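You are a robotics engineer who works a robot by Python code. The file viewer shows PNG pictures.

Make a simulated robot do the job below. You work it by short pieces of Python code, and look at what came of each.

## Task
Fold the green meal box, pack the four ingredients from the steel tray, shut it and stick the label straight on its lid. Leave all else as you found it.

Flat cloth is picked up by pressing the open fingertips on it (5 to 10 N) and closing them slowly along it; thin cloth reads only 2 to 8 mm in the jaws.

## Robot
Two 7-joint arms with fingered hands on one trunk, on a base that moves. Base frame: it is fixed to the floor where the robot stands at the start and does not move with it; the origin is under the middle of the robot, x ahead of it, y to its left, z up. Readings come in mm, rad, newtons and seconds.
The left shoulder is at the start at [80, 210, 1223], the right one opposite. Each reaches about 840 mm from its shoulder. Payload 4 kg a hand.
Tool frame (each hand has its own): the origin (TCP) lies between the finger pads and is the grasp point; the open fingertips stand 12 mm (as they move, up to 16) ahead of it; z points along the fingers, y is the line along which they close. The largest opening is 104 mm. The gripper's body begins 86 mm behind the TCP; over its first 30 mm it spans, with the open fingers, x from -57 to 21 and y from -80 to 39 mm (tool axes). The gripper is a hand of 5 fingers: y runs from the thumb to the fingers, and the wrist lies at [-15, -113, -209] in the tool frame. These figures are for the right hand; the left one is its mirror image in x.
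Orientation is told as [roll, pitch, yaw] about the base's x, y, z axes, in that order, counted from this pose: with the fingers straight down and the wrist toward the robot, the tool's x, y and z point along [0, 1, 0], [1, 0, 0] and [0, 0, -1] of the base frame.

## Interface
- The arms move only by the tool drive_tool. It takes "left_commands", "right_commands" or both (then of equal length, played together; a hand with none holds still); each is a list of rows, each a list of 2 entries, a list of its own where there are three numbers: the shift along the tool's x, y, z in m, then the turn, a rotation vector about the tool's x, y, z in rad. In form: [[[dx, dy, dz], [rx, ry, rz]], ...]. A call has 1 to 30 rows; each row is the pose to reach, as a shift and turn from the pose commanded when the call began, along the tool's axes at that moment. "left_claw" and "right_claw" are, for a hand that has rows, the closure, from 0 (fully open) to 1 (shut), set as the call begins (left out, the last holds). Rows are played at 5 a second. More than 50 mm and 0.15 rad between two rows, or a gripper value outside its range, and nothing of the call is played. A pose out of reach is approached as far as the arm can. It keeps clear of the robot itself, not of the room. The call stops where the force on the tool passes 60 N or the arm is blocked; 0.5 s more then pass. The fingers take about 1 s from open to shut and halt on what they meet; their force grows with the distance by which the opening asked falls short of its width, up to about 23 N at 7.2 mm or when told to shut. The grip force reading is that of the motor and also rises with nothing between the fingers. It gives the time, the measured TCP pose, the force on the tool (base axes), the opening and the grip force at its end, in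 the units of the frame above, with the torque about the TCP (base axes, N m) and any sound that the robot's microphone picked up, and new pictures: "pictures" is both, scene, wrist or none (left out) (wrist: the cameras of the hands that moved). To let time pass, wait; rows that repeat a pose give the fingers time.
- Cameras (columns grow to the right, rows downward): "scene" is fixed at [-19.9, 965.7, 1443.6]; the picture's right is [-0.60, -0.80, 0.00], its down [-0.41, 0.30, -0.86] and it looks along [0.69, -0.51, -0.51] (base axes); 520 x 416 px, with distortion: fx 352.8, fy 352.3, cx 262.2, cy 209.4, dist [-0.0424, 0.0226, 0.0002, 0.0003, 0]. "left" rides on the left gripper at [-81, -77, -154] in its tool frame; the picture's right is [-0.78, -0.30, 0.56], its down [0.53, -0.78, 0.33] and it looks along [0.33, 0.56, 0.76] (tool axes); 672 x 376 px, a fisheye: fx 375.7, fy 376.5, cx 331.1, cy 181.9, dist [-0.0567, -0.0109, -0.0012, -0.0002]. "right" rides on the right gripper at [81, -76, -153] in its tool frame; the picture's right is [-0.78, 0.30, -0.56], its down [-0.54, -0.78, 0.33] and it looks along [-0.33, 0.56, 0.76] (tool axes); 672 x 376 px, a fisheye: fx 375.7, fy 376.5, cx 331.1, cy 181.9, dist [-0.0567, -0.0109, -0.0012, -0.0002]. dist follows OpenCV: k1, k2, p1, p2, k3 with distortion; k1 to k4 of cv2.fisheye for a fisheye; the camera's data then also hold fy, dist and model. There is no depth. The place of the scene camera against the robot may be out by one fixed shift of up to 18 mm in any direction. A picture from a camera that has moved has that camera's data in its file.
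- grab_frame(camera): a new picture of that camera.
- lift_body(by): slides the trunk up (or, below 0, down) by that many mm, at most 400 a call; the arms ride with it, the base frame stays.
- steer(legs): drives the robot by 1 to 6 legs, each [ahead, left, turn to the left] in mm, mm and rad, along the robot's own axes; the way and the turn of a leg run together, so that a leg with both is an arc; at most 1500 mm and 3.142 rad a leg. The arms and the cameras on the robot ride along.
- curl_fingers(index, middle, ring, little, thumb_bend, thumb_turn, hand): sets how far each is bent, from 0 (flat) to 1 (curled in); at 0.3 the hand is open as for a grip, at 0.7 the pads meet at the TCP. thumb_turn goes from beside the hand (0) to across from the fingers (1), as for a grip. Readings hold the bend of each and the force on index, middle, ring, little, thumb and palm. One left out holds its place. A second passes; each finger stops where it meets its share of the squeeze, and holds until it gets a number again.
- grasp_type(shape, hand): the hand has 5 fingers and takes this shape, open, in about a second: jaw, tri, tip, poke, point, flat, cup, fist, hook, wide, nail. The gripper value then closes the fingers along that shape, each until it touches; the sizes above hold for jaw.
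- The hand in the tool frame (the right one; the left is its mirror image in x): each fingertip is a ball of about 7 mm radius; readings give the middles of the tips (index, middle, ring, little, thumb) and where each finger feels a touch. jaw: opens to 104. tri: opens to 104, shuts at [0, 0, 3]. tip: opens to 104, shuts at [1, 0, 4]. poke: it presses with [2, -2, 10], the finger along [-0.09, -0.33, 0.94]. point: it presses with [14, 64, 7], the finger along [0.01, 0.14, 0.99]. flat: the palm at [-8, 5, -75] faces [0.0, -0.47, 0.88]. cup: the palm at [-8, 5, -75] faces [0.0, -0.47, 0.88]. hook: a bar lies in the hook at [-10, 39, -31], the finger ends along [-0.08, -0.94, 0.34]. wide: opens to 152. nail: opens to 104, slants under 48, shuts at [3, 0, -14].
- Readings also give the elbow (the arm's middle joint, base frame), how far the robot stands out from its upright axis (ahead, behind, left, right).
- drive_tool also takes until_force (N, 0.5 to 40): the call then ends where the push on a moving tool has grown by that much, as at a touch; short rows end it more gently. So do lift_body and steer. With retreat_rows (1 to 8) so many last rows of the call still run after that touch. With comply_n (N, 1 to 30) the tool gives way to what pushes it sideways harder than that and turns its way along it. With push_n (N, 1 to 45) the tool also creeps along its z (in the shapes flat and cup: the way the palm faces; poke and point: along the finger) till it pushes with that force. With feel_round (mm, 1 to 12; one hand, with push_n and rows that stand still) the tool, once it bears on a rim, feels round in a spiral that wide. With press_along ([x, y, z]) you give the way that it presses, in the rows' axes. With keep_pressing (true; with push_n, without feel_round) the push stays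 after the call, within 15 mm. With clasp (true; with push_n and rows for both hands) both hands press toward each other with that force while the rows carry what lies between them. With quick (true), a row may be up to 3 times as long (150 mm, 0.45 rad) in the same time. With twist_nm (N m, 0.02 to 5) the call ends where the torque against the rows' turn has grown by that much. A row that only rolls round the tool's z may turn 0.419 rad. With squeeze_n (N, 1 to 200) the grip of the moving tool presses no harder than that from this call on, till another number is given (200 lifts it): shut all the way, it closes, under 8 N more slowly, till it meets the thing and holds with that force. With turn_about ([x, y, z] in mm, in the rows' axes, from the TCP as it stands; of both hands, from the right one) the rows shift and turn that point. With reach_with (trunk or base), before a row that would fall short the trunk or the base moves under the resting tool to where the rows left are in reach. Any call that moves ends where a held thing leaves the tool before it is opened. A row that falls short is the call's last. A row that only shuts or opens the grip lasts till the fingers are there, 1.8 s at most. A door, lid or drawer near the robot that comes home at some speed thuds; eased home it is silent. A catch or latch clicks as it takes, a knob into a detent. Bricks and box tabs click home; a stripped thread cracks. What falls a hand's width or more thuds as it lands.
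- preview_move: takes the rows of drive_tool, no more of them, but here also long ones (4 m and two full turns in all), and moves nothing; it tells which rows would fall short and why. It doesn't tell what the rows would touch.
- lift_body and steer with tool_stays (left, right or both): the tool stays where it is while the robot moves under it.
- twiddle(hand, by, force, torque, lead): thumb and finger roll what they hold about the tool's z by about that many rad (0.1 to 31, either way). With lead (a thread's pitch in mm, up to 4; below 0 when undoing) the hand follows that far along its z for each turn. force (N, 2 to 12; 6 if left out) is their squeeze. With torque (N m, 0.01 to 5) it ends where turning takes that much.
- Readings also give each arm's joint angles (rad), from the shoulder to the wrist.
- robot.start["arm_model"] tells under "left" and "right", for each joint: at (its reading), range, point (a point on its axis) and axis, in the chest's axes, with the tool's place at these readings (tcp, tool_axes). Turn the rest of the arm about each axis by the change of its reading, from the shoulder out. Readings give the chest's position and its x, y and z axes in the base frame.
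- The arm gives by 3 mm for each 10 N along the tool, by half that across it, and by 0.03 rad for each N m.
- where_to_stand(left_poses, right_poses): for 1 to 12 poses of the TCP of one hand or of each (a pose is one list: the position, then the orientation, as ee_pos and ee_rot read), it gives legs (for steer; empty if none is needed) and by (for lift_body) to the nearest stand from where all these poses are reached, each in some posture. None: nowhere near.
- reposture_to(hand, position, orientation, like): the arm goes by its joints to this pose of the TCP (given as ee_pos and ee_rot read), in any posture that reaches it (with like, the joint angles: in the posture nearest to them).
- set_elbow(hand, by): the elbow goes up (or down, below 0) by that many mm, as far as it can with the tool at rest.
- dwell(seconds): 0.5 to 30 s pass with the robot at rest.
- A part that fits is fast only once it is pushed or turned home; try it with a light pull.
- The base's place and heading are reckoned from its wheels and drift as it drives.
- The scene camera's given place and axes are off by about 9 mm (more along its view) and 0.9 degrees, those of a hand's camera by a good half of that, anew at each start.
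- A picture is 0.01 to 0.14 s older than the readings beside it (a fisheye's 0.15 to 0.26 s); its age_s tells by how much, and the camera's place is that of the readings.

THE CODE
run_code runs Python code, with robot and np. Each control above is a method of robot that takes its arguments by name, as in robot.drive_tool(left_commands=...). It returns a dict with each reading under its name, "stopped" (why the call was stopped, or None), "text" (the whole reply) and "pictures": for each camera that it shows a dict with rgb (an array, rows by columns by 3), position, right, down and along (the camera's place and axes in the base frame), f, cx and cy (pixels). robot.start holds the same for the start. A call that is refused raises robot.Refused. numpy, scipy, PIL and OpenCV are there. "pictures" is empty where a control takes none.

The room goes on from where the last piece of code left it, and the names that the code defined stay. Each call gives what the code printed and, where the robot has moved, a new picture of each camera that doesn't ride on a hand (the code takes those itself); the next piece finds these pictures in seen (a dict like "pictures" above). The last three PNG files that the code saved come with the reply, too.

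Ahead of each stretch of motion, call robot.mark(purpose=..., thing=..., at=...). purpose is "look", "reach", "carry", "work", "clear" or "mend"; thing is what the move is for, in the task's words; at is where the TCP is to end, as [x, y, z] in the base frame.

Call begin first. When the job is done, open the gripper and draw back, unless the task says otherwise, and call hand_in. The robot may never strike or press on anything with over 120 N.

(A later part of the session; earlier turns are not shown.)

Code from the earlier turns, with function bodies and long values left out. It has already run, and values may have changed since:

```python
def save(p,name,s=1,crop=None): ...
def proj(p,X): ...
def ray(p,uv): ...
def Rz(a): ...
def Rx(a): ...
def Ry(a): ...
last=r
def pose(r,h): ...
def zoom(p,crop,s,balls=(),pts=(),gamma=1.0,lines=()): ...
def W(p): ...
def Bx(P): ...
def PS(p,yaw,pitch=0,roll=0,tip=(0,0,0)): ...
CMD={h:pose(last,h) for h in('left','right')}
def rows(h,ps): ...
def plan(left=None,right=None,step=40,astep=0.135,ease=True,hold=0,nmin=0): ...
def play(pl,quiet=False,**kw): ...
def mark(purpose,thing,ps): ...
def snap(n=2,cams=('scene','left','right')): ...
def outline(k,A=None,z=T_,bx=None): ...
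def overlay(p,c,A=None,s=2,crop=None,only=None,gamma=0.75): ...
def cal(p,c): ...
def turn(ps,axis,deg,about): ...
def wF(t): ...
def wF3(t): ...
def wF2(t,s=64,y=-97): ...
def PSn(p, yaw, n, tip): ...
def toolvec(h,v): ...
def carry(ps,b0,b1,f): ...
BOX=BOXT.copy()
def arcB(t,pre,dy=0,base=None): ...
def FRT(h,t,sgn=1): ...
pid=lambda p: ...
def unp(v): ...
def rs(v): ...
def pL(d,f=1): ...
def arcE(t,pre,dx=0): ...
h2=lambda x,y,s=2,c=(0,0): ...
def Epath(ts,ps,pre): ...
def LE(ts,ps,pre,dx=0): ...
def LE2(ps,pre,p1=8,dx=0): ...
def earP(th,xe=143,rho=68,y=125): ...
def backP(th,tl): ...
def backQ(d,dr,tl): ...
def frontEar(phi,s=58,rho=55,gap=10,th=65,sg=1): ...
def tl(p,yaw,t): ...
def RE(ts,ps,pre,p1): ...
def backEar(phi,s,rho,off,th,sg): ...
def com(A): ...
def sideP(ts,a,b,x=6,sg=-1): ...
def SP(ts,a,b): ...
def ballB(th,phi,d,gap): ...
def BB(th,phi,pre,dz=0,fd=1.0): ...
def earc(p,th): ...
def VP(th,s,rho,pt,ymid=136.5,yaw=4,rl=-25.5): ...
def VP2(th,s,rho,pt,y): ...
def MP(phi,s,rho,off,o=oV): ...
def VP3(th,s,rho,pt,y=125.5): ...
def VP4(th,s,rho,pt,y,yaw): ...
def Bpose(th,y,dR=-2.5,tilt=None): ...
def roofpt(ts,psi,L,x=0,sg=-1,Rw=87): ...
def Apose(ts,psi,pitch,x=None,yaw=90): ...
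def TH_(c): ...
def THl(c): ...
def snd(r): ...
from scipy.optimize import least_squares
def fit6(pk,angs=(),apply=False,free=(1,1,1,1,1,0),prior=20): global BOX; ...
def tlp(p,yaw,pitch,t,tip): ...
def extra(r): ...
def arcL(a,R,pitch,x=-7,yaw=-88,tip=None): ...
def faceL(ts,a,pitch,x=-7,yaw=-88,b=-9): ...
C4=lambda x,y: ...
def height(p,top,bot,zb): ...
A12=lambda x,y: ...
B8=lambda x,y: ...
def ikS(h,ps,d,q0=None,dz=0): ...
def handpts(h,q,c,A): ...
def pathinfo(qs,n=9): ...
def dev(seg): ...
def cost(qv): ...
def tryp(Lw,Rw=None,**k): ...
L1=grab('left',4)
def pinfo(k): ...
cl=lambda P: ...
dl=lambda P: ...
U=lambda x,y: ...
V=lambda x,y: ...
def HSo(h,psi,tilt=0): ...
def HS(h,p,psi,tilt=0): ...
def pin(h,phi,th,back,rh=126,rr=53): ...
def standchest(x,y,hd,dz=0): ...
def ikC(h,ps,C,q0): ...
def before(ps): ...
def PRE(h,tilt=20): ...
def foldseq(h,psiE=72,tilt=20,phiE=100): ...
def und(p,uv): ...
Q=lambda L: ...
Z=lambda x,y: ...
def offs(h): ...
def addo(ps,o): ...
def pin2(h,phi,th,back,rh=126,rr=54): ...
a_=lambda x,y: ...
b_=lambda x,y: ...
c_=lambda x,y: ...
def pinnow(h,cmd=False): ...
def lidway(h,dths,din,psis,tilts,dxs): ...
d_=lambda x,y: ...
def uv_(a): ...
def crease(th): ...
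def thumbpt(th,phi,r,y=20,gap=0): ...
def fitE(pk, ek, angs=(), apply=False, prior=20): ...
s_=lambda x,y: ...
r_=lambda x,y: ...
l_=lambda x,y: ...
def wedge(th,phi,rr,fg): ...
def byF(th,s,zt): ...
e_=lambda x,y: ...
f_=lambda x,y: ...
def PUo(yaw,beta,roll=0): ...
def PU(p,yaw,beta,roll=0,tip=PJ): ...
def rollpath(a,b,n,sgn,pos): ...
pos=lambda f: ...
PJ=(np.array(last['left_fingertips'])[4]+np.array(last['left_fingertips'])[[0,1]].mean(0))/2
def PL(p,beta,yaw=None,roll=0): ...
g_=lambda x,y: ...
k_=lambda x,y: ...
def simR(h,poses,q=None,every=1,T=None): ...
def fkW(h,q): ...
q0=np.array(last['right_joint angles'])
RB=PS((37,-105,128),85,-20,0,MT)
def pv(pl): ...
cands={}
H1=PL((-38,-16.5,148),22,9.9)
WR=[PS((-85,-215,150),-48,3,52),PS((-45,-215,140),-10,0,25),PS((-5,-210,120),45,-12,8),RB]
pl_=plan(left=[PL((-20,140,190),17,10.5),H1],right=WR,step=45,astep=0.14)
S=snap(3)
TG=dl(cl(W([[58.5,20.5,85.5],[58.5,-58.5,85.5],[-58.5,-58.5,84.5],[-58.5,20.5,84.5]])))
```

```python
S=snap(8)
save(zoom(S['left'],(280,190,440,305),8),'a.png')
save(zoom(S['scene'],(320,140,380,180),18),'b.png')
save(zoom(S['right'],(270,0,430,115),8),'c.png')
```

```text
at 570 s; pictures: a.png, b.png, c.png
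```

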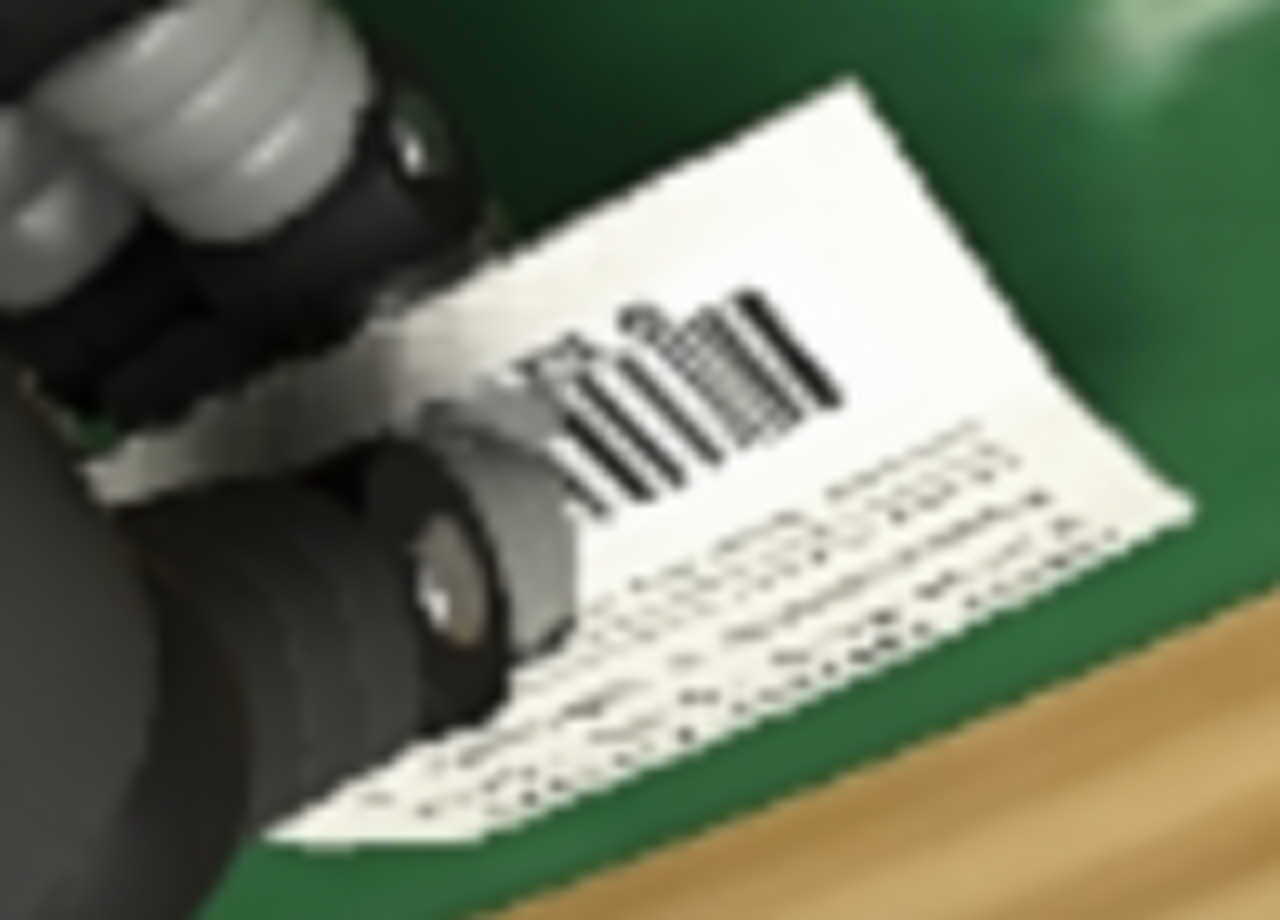

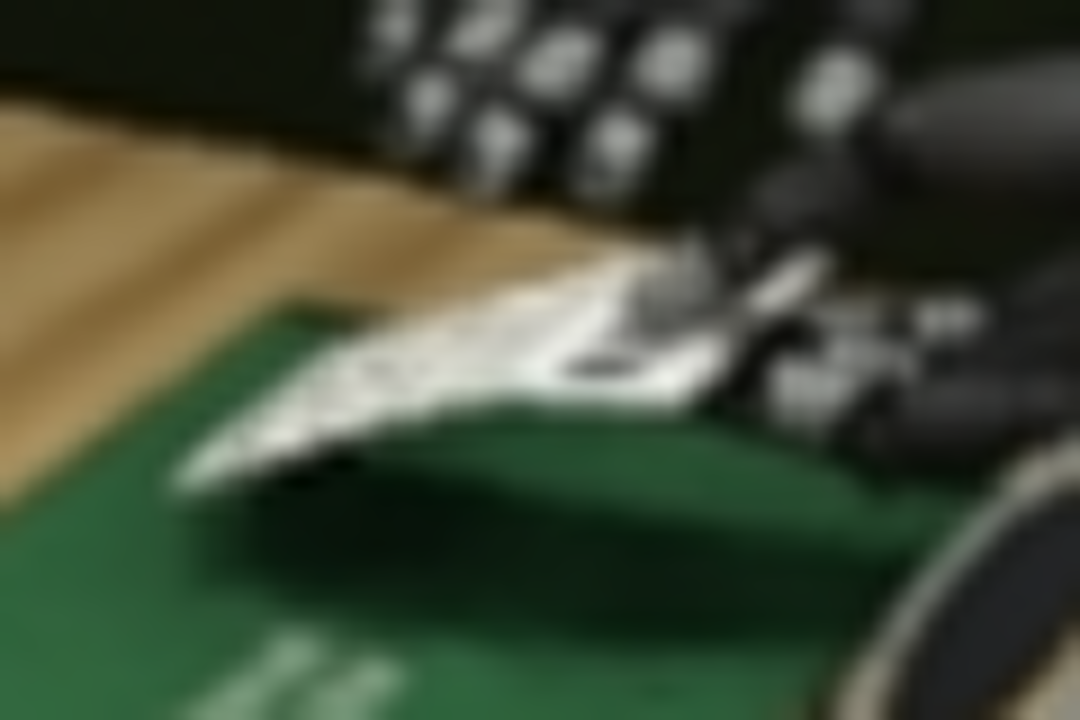

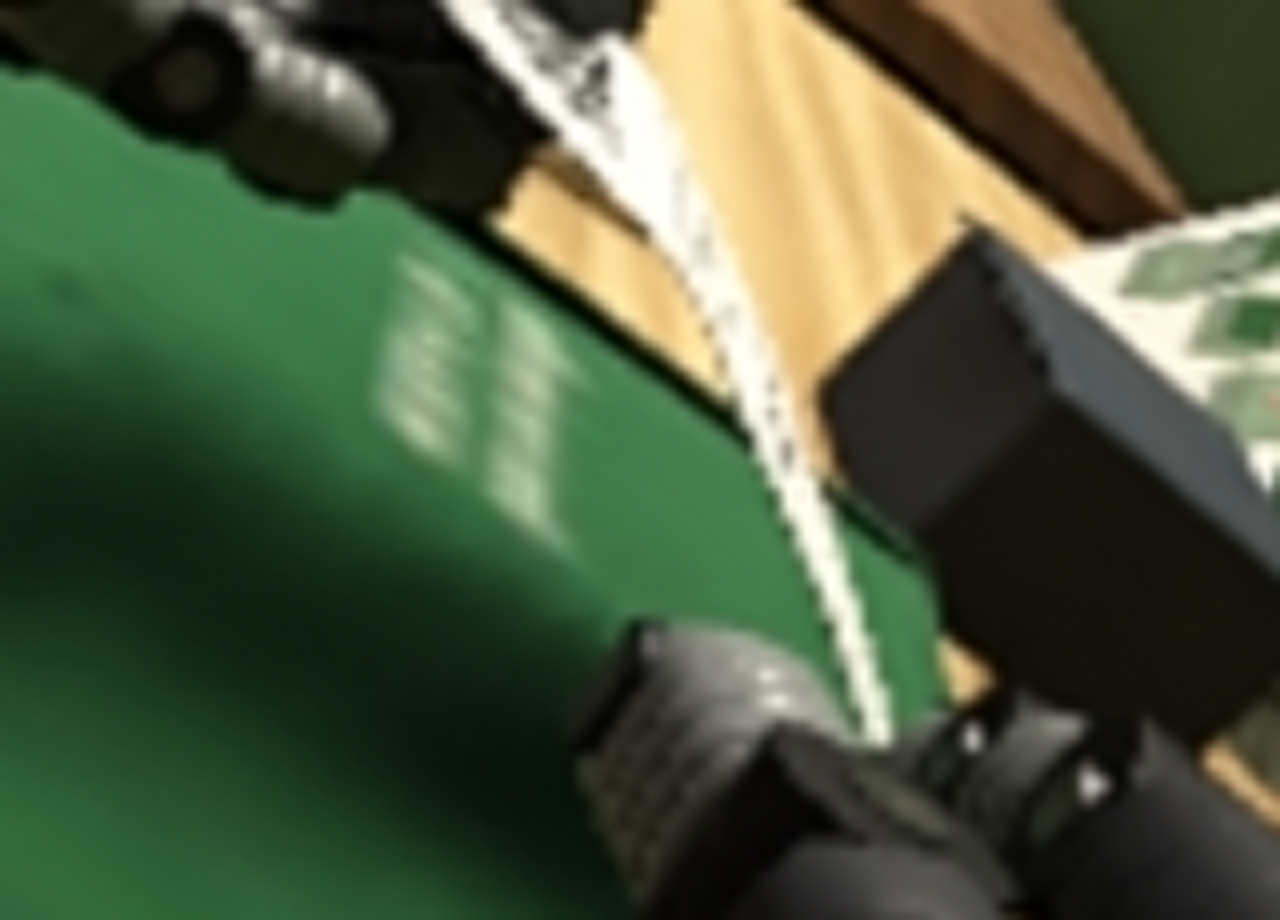

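```python
def labm(v):
    # near centre (x,y,z), yaw, roll, 3 pitches, width, length -> left & right edge polylines (box frame)
    R=Rz(np.radians(v[3]))@Rx(np.radians(v[4])); c=[np.zeros(3)]
    for a in v[5:8]: c.append(c[-1]+v[9]/3*np.array([np.cos(np.radians(a)),0,-np.sin(np.radians(a))]))
    c=np.array(c); return (c+[0,v[8]/2,0])@R.T+v[:3],(c-[0,v[8]/2,0])@R.T+v[:3]
def fitlab(S,P,E,v0,wts={'left':1,'scene':1.5,'right':0.7},offp=1.5):
    C={c:cal(S[c],c) for c in S}
    def f(x):
        Lf,Rt=labm(x[:10]); o={'left':np.zeros(3),'scene':x[10:13],'right':x[13:16]}; res=[]
        G={'l':Lf,'r':Rt}
        for c,s,i,uv in P: res+=list((proj(C[c],W(G[s][i]+o[c]))-uv)*wts[c])
        for c,s,uv in E:
            pl={'l':Lf,'r':Rt,'n':np.array([Lf[0],Rt[0]]),'f':np.array([Lf[3],Rt[3]])}[s]
            q=proj(C[c],W(dl(pl)+o[c])); a=q[:-1]; b=q[1:]; d=b-a; L2=(d*d).sum(1)+1e-9
            t=np.clip(((uv-a)*d).sum(1)/L2,0,1); e=uv-(a+d*t[:,None]); k=np.argmin((e*e).sum(1)+(L2<1e-6)*1e3)
            res.append((d[k,0]*e[k,1]-d[k,1]*e[k,0])/np.sqrt(L2[k])*wts[c])
        return np.r_[res,x[10:16]/offp*0.5,(x[8]-79)/3,(x[9]-117)/3]
    s=least_squares(f,np.r_[v0,np.zeros(6)]); 
    cov=np.linalg.pinv(s.jac.T@s.jac)*0.25
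    print('v',s.x[:10].round(1),'sd',np.sqrt(np.diag(cov))[:10].round(1),'offs',s.x[10:].round(1)); print('res',s.fun[:-8].round(1))
    Lf,Rt=labm(s.x[:10]); print(Lf.round(1).tolist(),Rt.round(1).tolist()); return s.x
hl=lambda x,y:h2(x,y,8,(280,190)); hs=lambda x,y:h2(x,y,18,(320,140)); hr=lambda x,y:h2(x,y,8,(270,0))
P_=[('left','l',0,hl(852,75)),('left','l',3,hl(1200,510)),('left','r',3,hl(478,843)),('scene','l',3,hs(165,493)),('scene','l',0,hs(685,412)),('scene','r',0,hs(835,258)),('right','l',0,hr(620,32))]
E_=[('left','n',hl(95,463)),('left','n',hl(500,262)),('left','l',hl(950,218)),('left','l',hl(1055,372)),('left','l',hl(1130,445)),('left','r',hl(280,838)),('left','f',hl(850,682)),
    ('scene','l',hs(490,398)),('scene','l',hs(330,445)),('scene','r',hs(630,248)),('scene','r',hs(480,298)),
    ('right','r',hr(445,10)),('right','r',hr(560,140)),('right','r',hr(660,250)),('right','r',hr(740,420)),('right','r',hr(862,735)),('right','l',hr(690,150)),('right','l',hr(790,400)),('right','l',hr(893,735))]
V=fitlab(S,P_,E_,[-52,-19,150,0,0,10,25,30,79,117])
Lf,Rt=labm(V[:10]); LN=[W(dl(Lf)),W(dl(Rt))]+[W(dl(np.array([a,b]))) for a,b in zip(Lf,Rt)]
save(zoom(cal(S['left'],'left'),(280,190,440,305),8,lines=LN),'a.png')
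save(zoom(cal(S['scene'],'scene'),(320,140,380,180),18,lines=LN),'b.png')
save(zoom(cal(S['right'],'right'),(270,0,430,115),8,lines=LN),'c.png')
```

```text
v [-49.5 -20.  145.4  -0.1  -3.5  15.6  29.   27.1  79.6 120.1] sd [0.8 0.5 0.9 0.2 0.2 0.6 1.  0.7 0.6 1. ] offs [-4.8 -3.8  3.8 17.4 -1.4 -3.1]
res [ 0.1  1.2 -1.3 -0.3 -1.   0.8 -1.6 -0.  -0.6 -0.8  0.1 -0.7 -5.7 -1.5  1.1  0.8 -0.2  0.9  0.4  2.5 -0.8  0.7  0.3  1.1  0.6  0.1 -1.  -2.2  1.   3.9 -2.3
  1.   3.6]
[[-49.4, 19.7, 142.9], [-10.9, 19.0, 132.2], [24.1, 17.8, 112.8], [59.8, 16.6, 94.6]] [[-49.5, -59.7, 147.9], [-11.0, -60.4, 137.1], [24.0, -61.7, 117.7], [59.7, -62.8, 99.5]]
at 570 s; pictures: a.png, b.png, c.png
```

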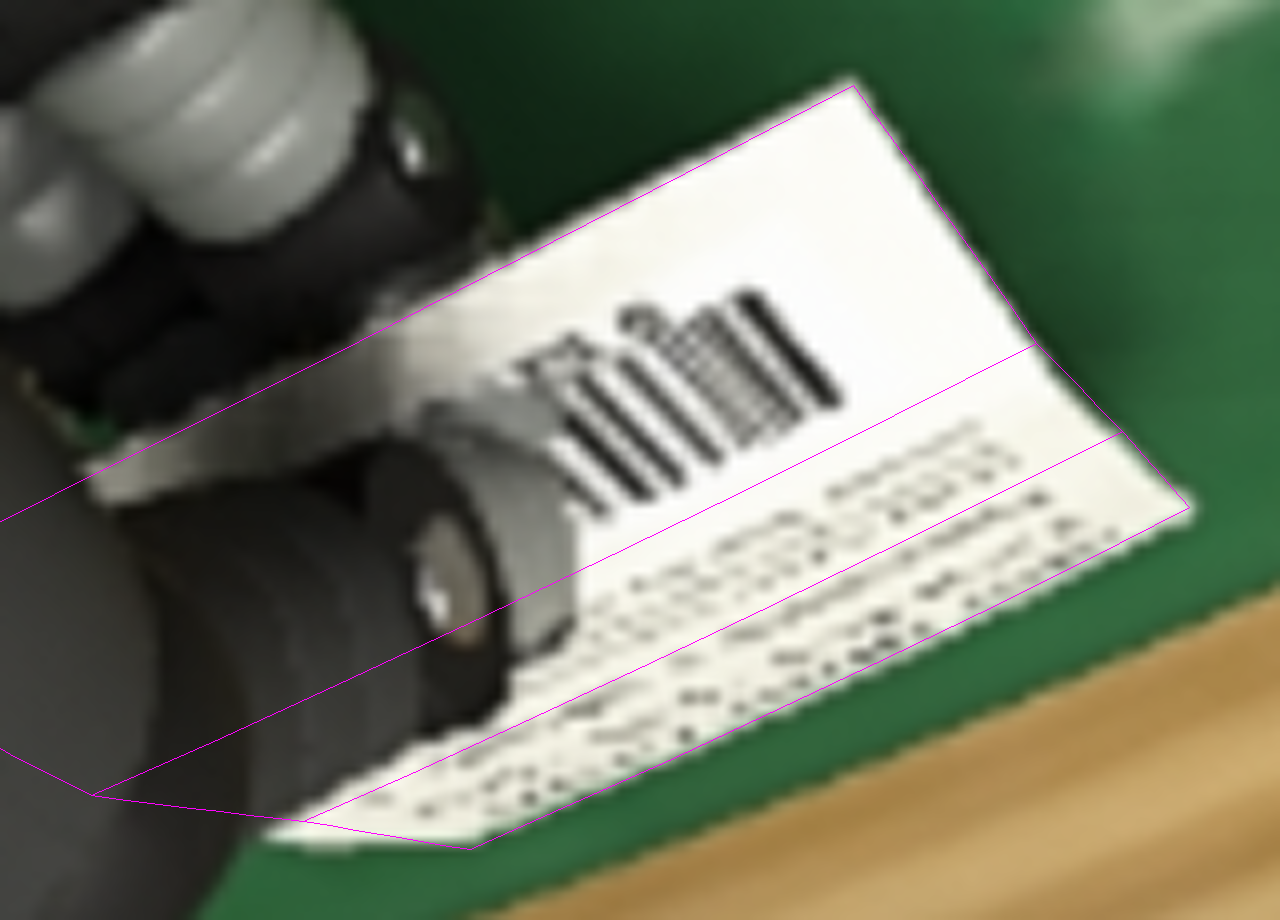

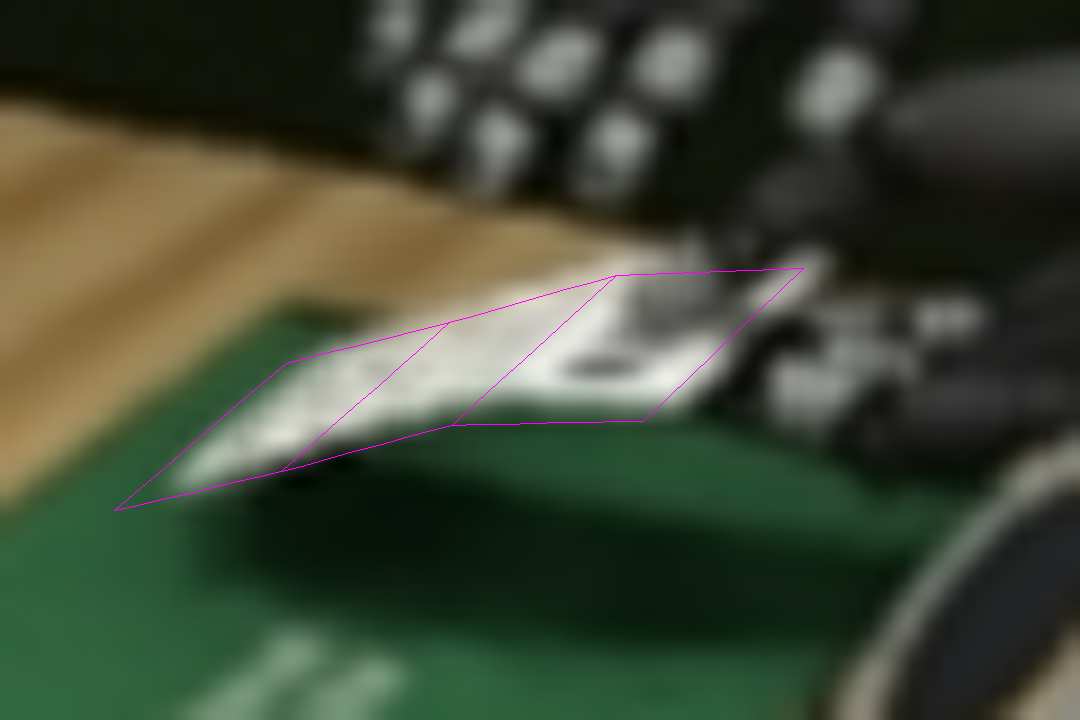

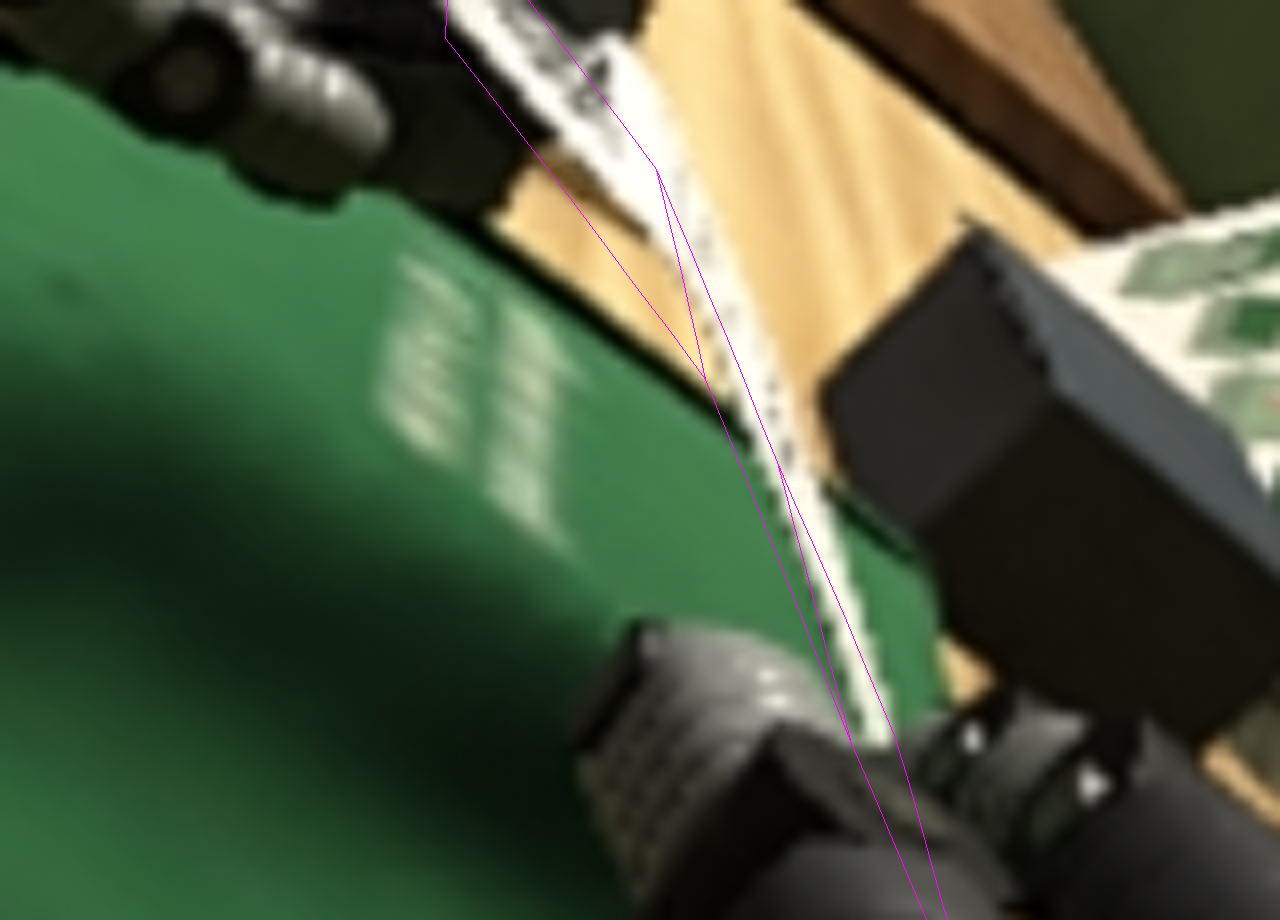

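```python
def labm(v,l1=None):
    R=Rz(np.radians(v[3]))@Rx(np.radians(v[4])); c=[np.zeros(3)]
    l1=L1 if l1 is None else l1
    for a,l in zip(v[5:8],(l1,(v[9]-l1)/2,(v[9]-l1)/2)): c.append(c[-1]+l*np.array([np.cos(np.radians(a)),0,-np.sin(np.radians(a))]))
    c=np.array(c); return (c+[0,v[8]/2,0])@R.T+v[:3],(c-[0,v[8]/2,0])@R.T+v[:3]
for L1 in (30,39,46):
    print('L1',L1); V=fitlab(S,P_[:-1],E_,[-52,-19,150,0,0,10,25,30,79,117],offp=1.0)
L1=39; V=fitlab(S,P_[:-1],E_,[-52,-19,150,0,0,10,25,30,79,117],offp=1.0)
Lf,Rt=labm(V[:10]); LN=[W(dl(Lf)),W(dl(Rt))]+[W(dl(np.array([a,b]))) for a,b in zip(Lf,Rt)]
save(zoom(cal(S['left'],'left'),(280,190,440,305),8,lines=LN),'a.png')
save(zoom(cal(S['scene'],'scene'),(320,140,380,180),18,lines=LN),'b.png')
save(zoom(cal(S['right'],'right'),(270,0,430,115),8,lines=LN),'c.png')
```

```text
L1 30
v [-54.  -17.8 149.5   0.   -2.5   7.5  27.1  30.8  77.4 117.1] sd [0.6 0.4 0.7 0.2 0.2 1.1 0.8 0.5 0.5 1. ] offs [-2.  -0.8  0.3 -0.4 -0.4 -1.8]
res [ 0.3  0.6  0.5 -0.2 -0.3  0.  -0.6 -0.2 -0.5 -0.6 -0.3  0.3 -0.5 -0.3 -0.4  0.3 -0.1 -0.2 -0.5 -0.1 -0.7  1.1  0.3 -0.4  0.8  0.4  0.2  0.7 -1.4 -0.7  0.5]
[[-54.0, 20.9, 147.8], [-24.2, 20.7, 143.9], [14.6, 19.8, 124.1], [52.0, 18.9, 101.8]] [[-54.0, -56.5, 151.2], [-24.2, -56.6, 147.2], [14.6, -57.5, 127.4], [52.0, -58.4, 105.1]]
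L1 39
v [-54.3 -17.7 150.    0.   -2.6  11.   29.1  30.6  77.3 117.2] sd [0.7 0.4 0.7 0.2 0.2 0.8 0.9 0.6 0.5 1. ] offs [-1.8 -0.6 -0.  -0.7 -0.3 -1.7]
res [ 0.2  0.5  0.4 -0.2 -0.3  0.1 -0.6 -0.1 -0.5 -0.6 -0.2  0.3 -0.4 -0.3 -0.1 -0.1  0.  -0.1 -0.5 -0.3 -0.5  0.9  0.4 -0.1  0.2  0.1  0.7  0.6 -0.9 -0.8  0.5]
[[-54.4, 20.9, 148.2], [-16.1, 20.6, 140.8], [18.1, 19.8, 121.8], [51.7, 18.9, 101.9]] [[-54.3, -56.3, 151.7], [-16.0, -56.6, 144.3], [18.1, -57.4, 125.3], [51.7, -58.3, 105.4]]
L1 46
v [-55.  -17.4 150.7  -0.   -2.6  12.9  30.8  30.4  76.9 117.3] sd [0.7 0.4 0.7 0.2 0.2 0.7 1.  0.7 0.5 1. ] offs [-1.6 -0.5 -0.1 -1.2 -0.2 -1.8]
res [ 0.1  0.6  0.4 -0.2 -0.3  0.1 -0.5 -0.2 -0.3 -0.8 -0.1  0.2 -0.5 -0.3  0.   0.2 -0.2 -0.2 -0.5  0.  -0.6  0.9  0.4  0.3  0.1 -0.5  1.2  0.4 -0.4 -1.   0.4]
[[-55.0, 21.0, 149.0], [-10.2, 20.5, 138.7], [20.4, 19.7, 120.4], [51.2, 18.8, 102.4]] [[-55.1, -55.8, 152.5], [-10.2, -56.3, 142.2], [20.4, -57.2, 123.9], [51.2, -58.0, 105.9]]
v [-54.3 -17.7 150.    0.   -2.6  11.   29.1  30.6  77.3 117.2] sd [0.7 0.4 0.7 0.2 0.2 0.8 0.9 0.6 0.5 1. ] offs [-1.8 -0.6 -0.  -0.7 -0.3 -1.7]
res [ 0.2  0.5  0.4 -0.2 -0.3  0.1 -0.6 -0.1 -0.5 -0.6 -0.2  0.3 -0.4 -0.3 -0.1 -0.1  0.  -0.1 -0.5 -0.3 -0.5  0.9  0.4 -0.1  0.2  0.1  0.7  0.6 -0.9 -0.8  0.5]
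[[-54.4, 20.9, 148.2], [-16.1, 20.6, 140.8], [18.1, 19.8, 121.8], [51.7, 18.9, 101.9]] [[-54.3, -56.3, 151.7], [-16.0, -56.6, 144.3], [18.1, -57.4, 125.3], [51.7, -58.3, 105.4]]
at 570 s; pictures: a.png, b.png, c.png
```

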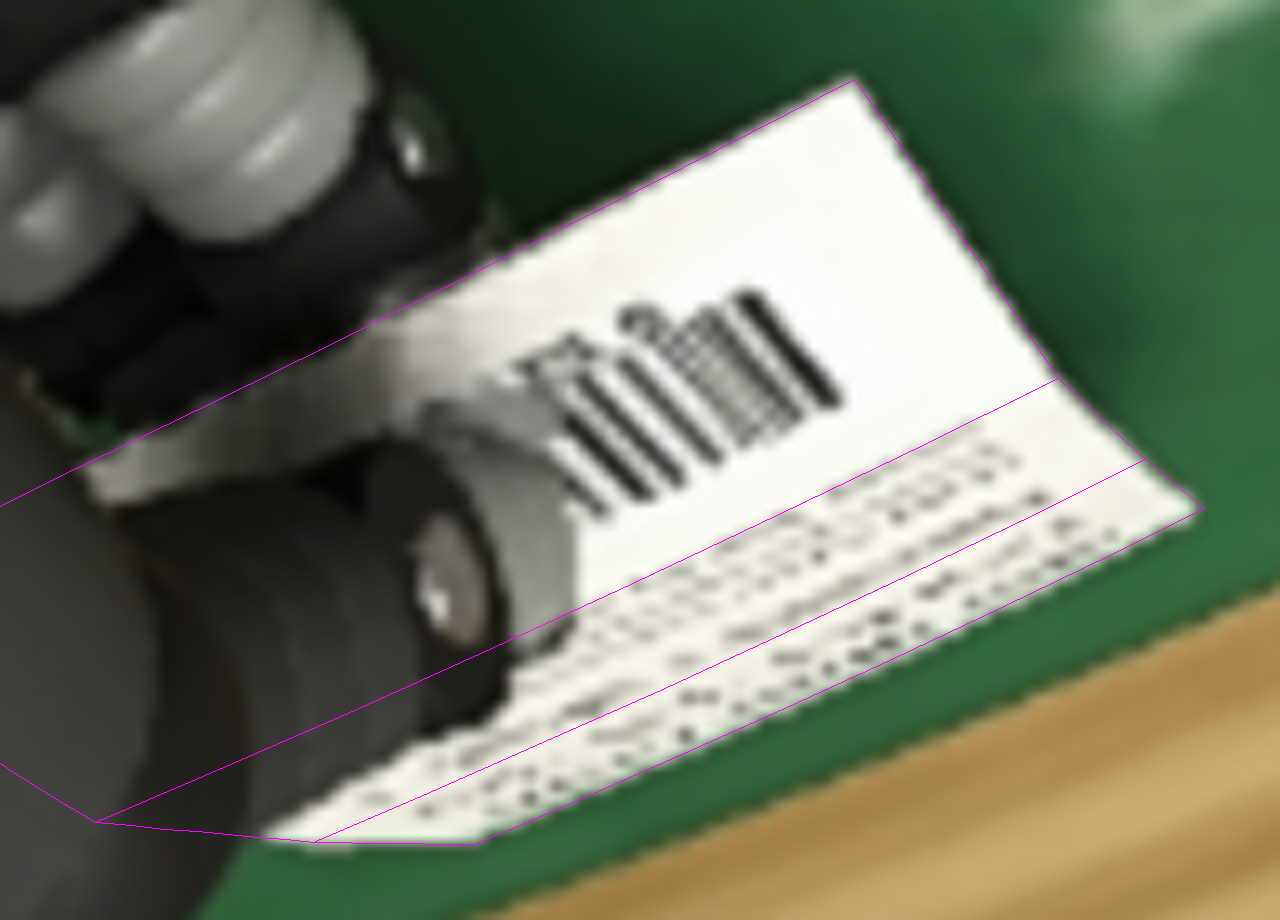

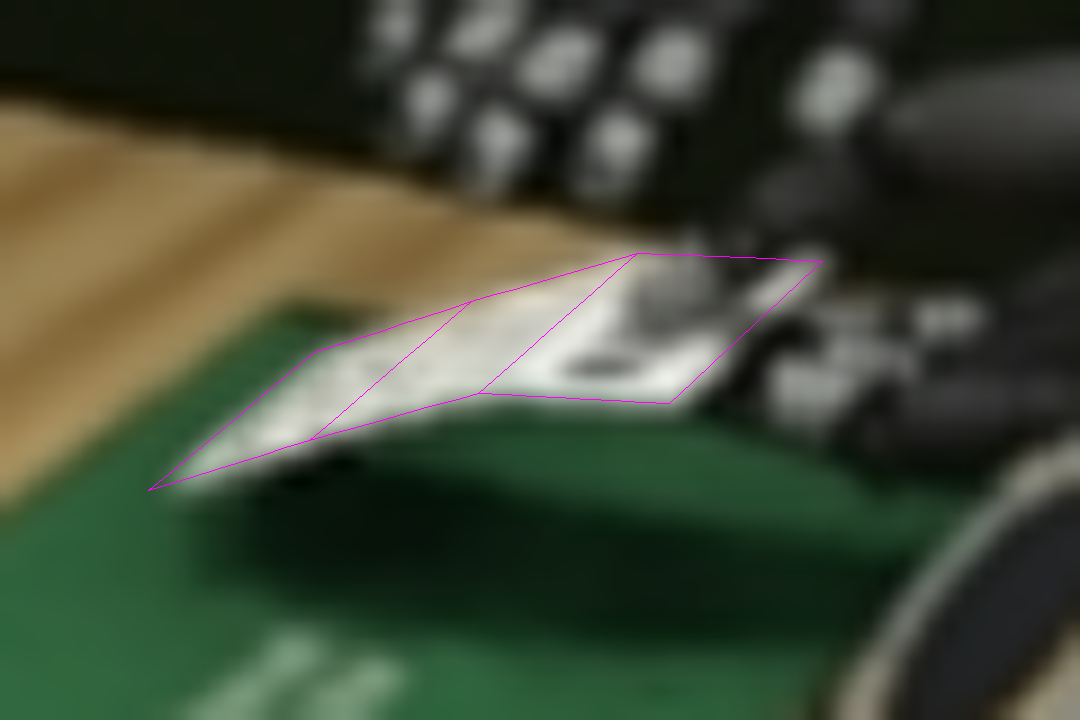

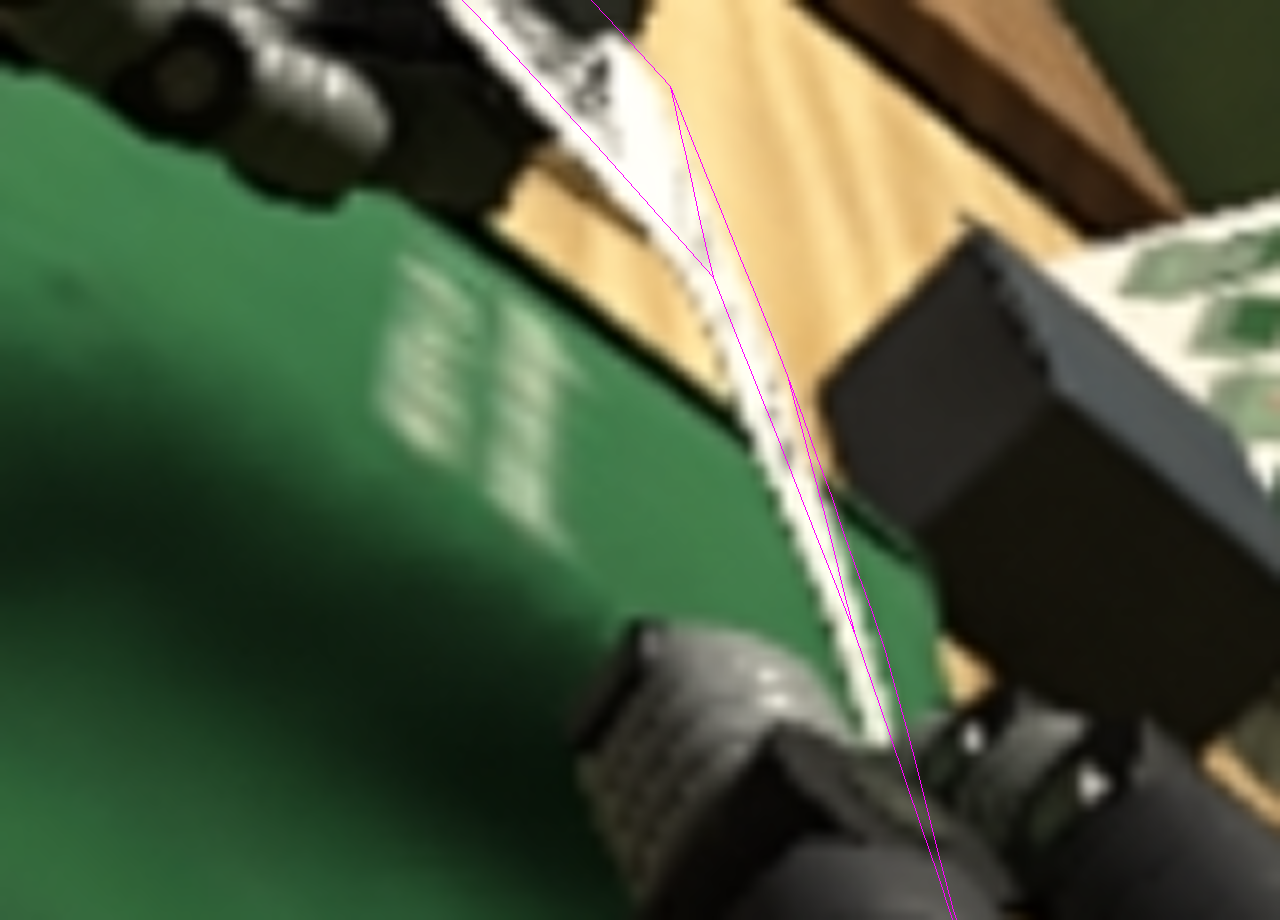

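```python
def pinch(r=None):
    p,R=pose(r or last,'left'); return Bx(p+R@np.array(PJ))
print('pinch',pinch().round(1),'cmd',Bx(CMD['left'][0]+CMD['left'][1]@np.array(PJ)).round(1))
RC=CMD['left'][1].copy()
def LP(p,dbeta=0,droll=0,dyaw=0):
    B=Rz(BOX[3]); R=B@Rz(np.radians(dyaw))@Ry(np.radians(dbeta))@Rx(np.radians(droll))@B.T@RC
    return (W(p)-R@np.array(PJ),R)
# predicted label in the tool frame
pl0,Rl0=pose(last,'left'); LAB=[(W(a)-pl0)@Rl0 for a in (Lf,Rt)]
oL=offs('left')
A1=LP((-29,-17,140),4,2.6)
pm=A1[0]-oL; Rm=A1[1]@RC.T@Rl0
for a in LAB: print(Bx(a@Rm.T+pm).round(1).tolist())
FT=np.array(last['right_fingertips']); MT=FT[1]
B1=PS((44,-80,128),90,-20,0,MT); B2=PS((45,-22,104),92,-20,0,MT); B3=PS((45,-22,90),92,-20,0,MT)
print(Bx(FT@B3[1].T+B3[0]).round(1).tolist())
print(pv(plan(left=[A1,LP((-35,-17,116),4,2.6)],right=[B1,B2,B3],step=10)))
```

```text
pinch [-39.1 -14.7 147.2] cmd [-38.  -16.5 148. ]
[[-45.1, 20.3, 142.9], [-7.5, 20.4, 132.8], [25.3, 20.4, 111.5], [57.4, 20.4, 89.3]]
[[-45.1, -56.9, 142.9], [-7.4, -56.9, 132.8], [25.3, -56.9, 111.5], [57.5, -56.9, 89.3]]
[[24.1, -33.6, 92.1], [45.0, -22.0, 90.0], [67.6, -30.3, 92.2], [90.6, -55.5, 94.9], [-3.0, -78.1, 98.9]]
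every row is in reach
at 570 s; pictures: scene
```

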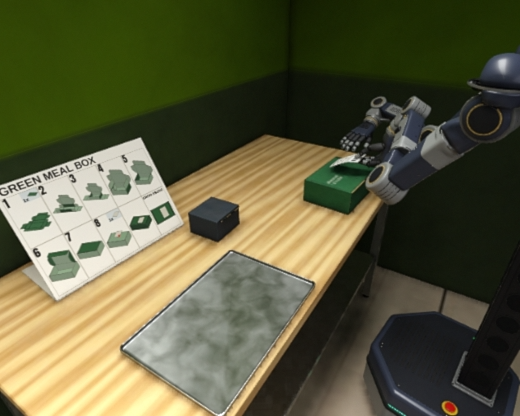

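```python
A1=LP((-28.5,-17.3,141),4,2.6)
mark('carry','label',A1)
r=play(plan(left=[A1],right=[B1],step=8))
print('pinch',pinch().round(1))
S=snap(6)
pm,Rm=pose(last,'left'); Lp=[a@Rm.T+pm for a in LAB]; print([Bx(a).round(1).tolist() for a in Lp])
LN=[dl(Lp[0]),dl(Lp[1])]+[dl(np.array([a,b])) for a,b in zip(*Lp)]
save(zoom(cal(S['left'],'left'),(200,0,600,340),3,lines=LN+[TG,outline('lid')]),'a.png')
save(zoom(cal(S['scene'],'scene'),(300,125,390,200),12,lines=LN),'b.png')
save(zoom(cal(S['right'],'right'),(200,0,450,180),5,lines=LN),'c.png')
```

```text
t 571.7 stopped None []
  left tcp [-32.1 -14.9 139.4] ypr [-177.3   64.7   -7.5] err [-0.2  2.3 -2.6] F [-0.   0.5  0.3] open 0.0 ff [5.6, 3.1, 0.0, 0.1, 9.1, 0.0]
     tips [[-31.4, -8.8, 134.3], [-27.4, -23.9, 132.1], [-29.3, -44.0, 129.2], [-43.0, -60.1, 125.1], [-28.1, -13.6, 143.7]] q [-0.152, 0.778, -0.995, 1.585, 0.161, -1.958, -1.819] elbow [-206.  205.  202.]
   touches left [(0, [-29.9, -8.4, 138.5], 'off', [1.5, 0.4, 4.3]), (1, [-27.0, -25.6, 136.6], 'off', [0.4, -1.7, 4.5]), (4, [-28.8, -13.6, 138.9], 'off', [-0.7, 0.1, -4.8])]
  right tcp [  32.5 -172.3   73.4] ypr [ 90.  -20.1  -0.2] err [-1.1  0.6 -0.5] F [ 0.9 -0.4  0.5] open 96.4 ff [0.0, 0.1, 0.1, 0.1, 0.0, 0.1]
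     tips [[21.6, -90.4, 129.8], [42.9, -79.6, 127.7], [65.2, -88.7, 130.0], [87.2, -114.7, 132.7], [-7.1, -133.9, 136.4]] q [0.126, 0.888, 0.332, 0.7, 0.696, -1.911, -1.822] elbow [-228. -223.  216.]
pinch [-28.7 -15.  138.4]
[[[-43.8, 20.5, 142.2], [-6.1, 20.6, 132.2], [26.7, 20.8, 110.9], [58.9, 20.9, 88.8]], [[-43.6, -56.8, 142.0], [-5.9, -56.6, 132.0], [26.9, -56.5, 110.7], [59.1, -56.4, 88.6]]]
at 572 s; pictures: scene, a.png, b.png, c.png
```

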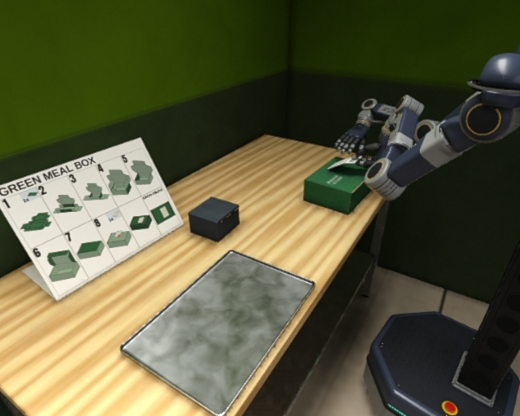

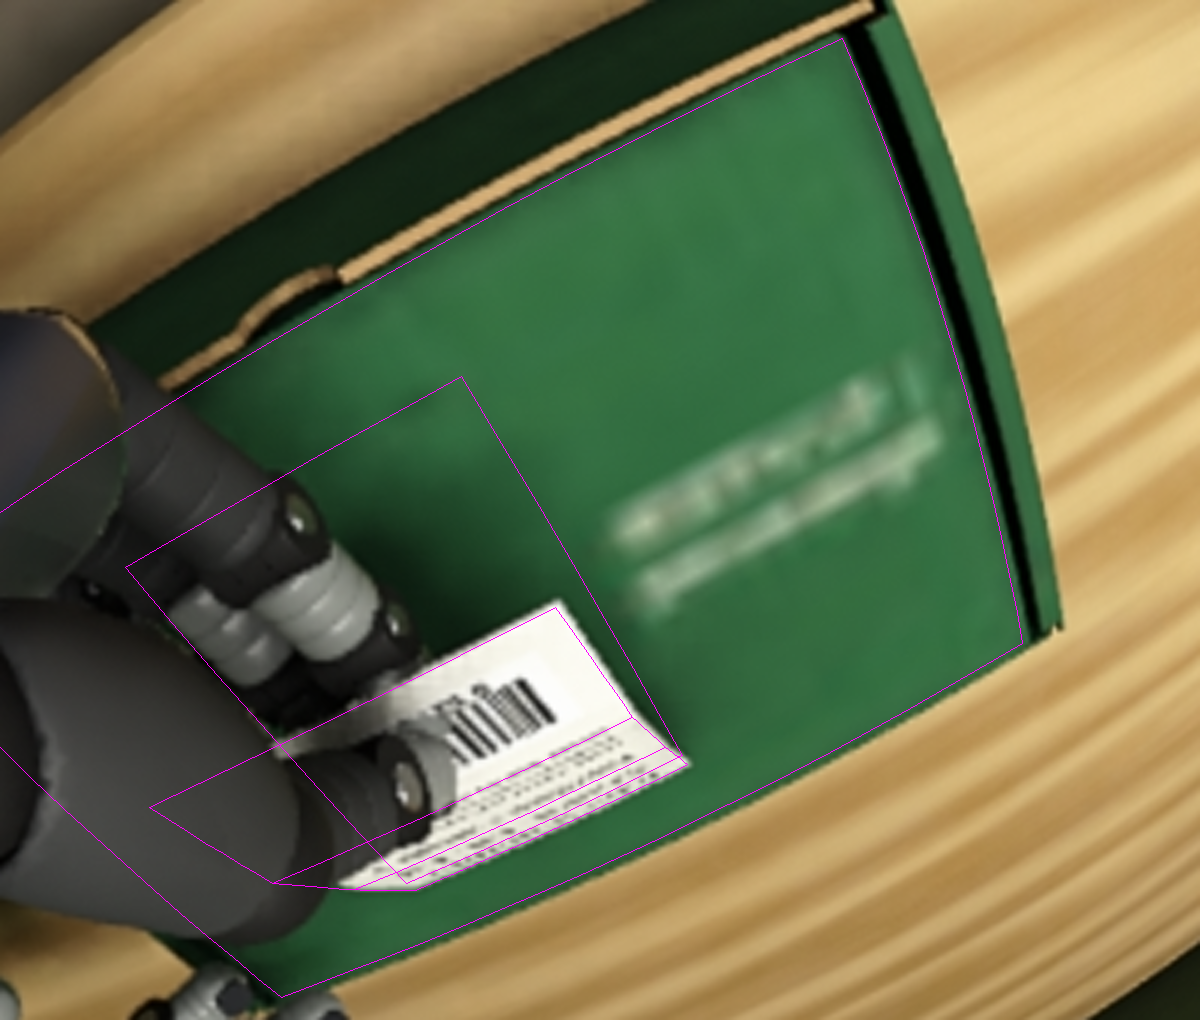

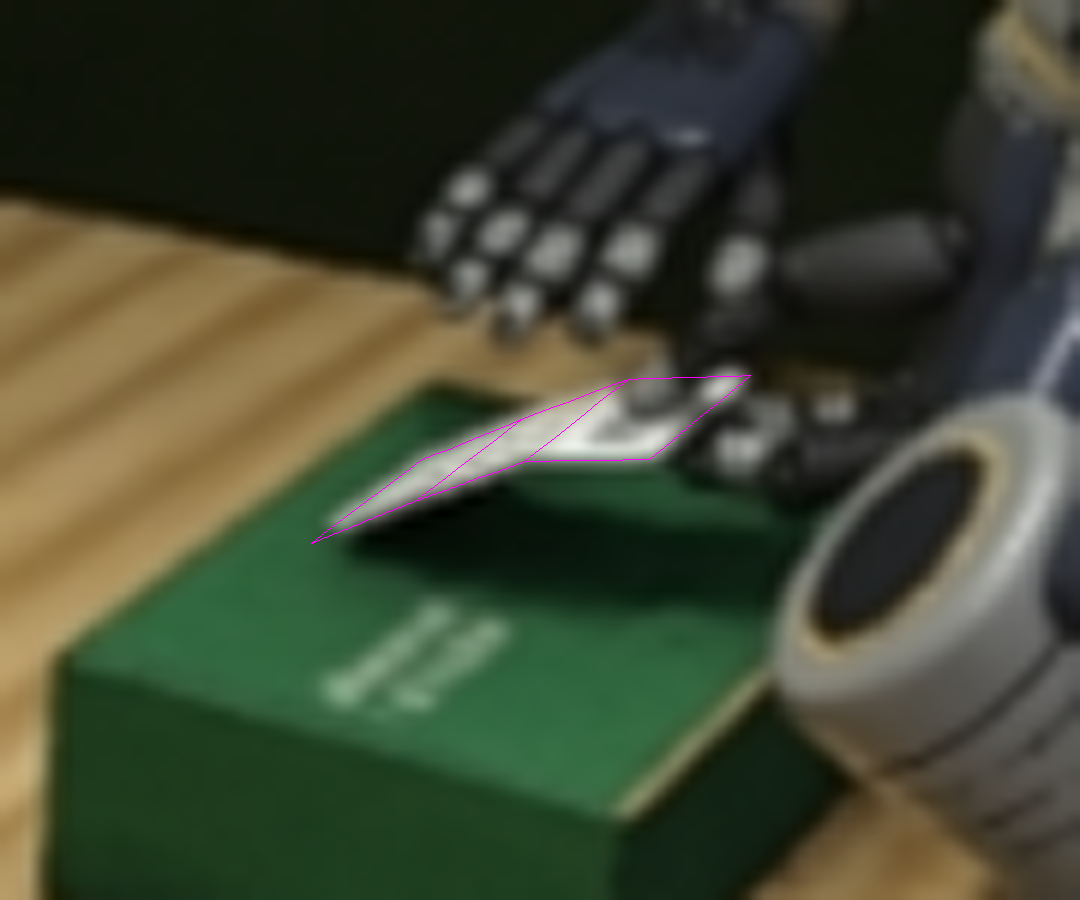

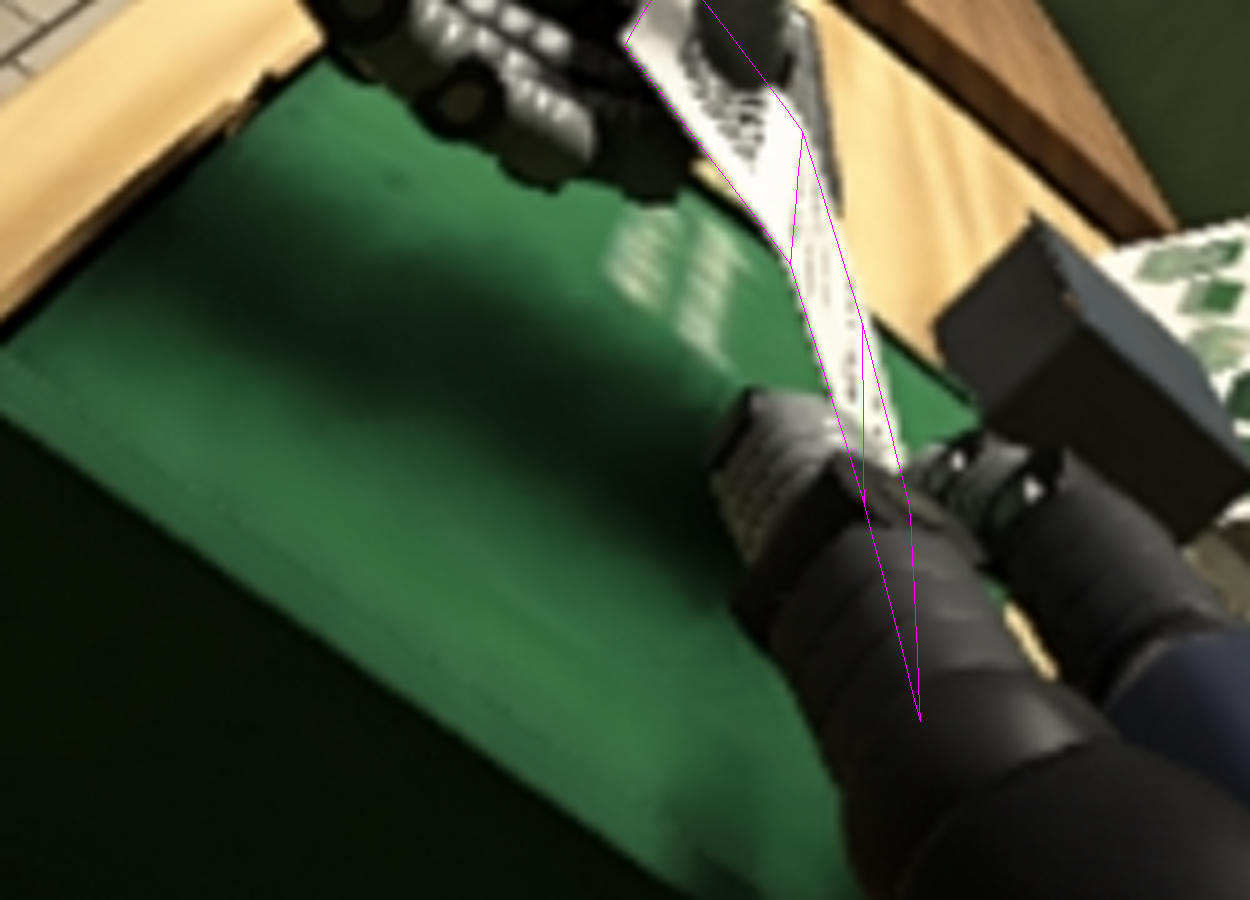

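```python
Cr=cal(S['right'],'right'); o=Bx(Cr['position'])
for uv in ((330,58),(360,80),(440,132),(545,190),(660,203)):
    d=ray(Cr,h2(*uv,5,(200,0)))@Rz(BOX[3])
    print(uv,[ (o+d*(y-o[1])/d[1]).round(0).tolist() for y in (-62,-44,-24,-9)])
save(zoom(Cr,(220,0,380,70),8,gamma=0.5),'a.png')
```

```text
(330, 58) [[-74.0, -62.0, 117.0], [-76.0, -44.0, 111.0], [-77.0, -24.0, 104.0], [-78.0, -9.0, 99.0]]
(360, 80) [[-69.0, -62.0, 117.0], [-70.0, -44.0, 111.0], [-71.0, -24.0, 104.0], [-72.0, -9.0, 99.0]]
(440, 132) [[-55.0, -62.0, 118.0], [-56.0, -44.0, 112.0], [-56.0, -24.0, 105.0], [-56.0, -9.0, 100.0]]
(545, 190) [[-39.0, -62.0, 120.0], [-38.0, -44.0, 114.0], [-37.0, -24.0, 108.0], [-36.0, -9.0, 103.0]]
(660, 203) [[-26.0, -62.0, 129.0], [-24.0, -44.0, 124.0], [-21.0, -24.0, 118.0], [-20.0, -9.0, 113.0]]
at 572 s; pictures: a.png
```

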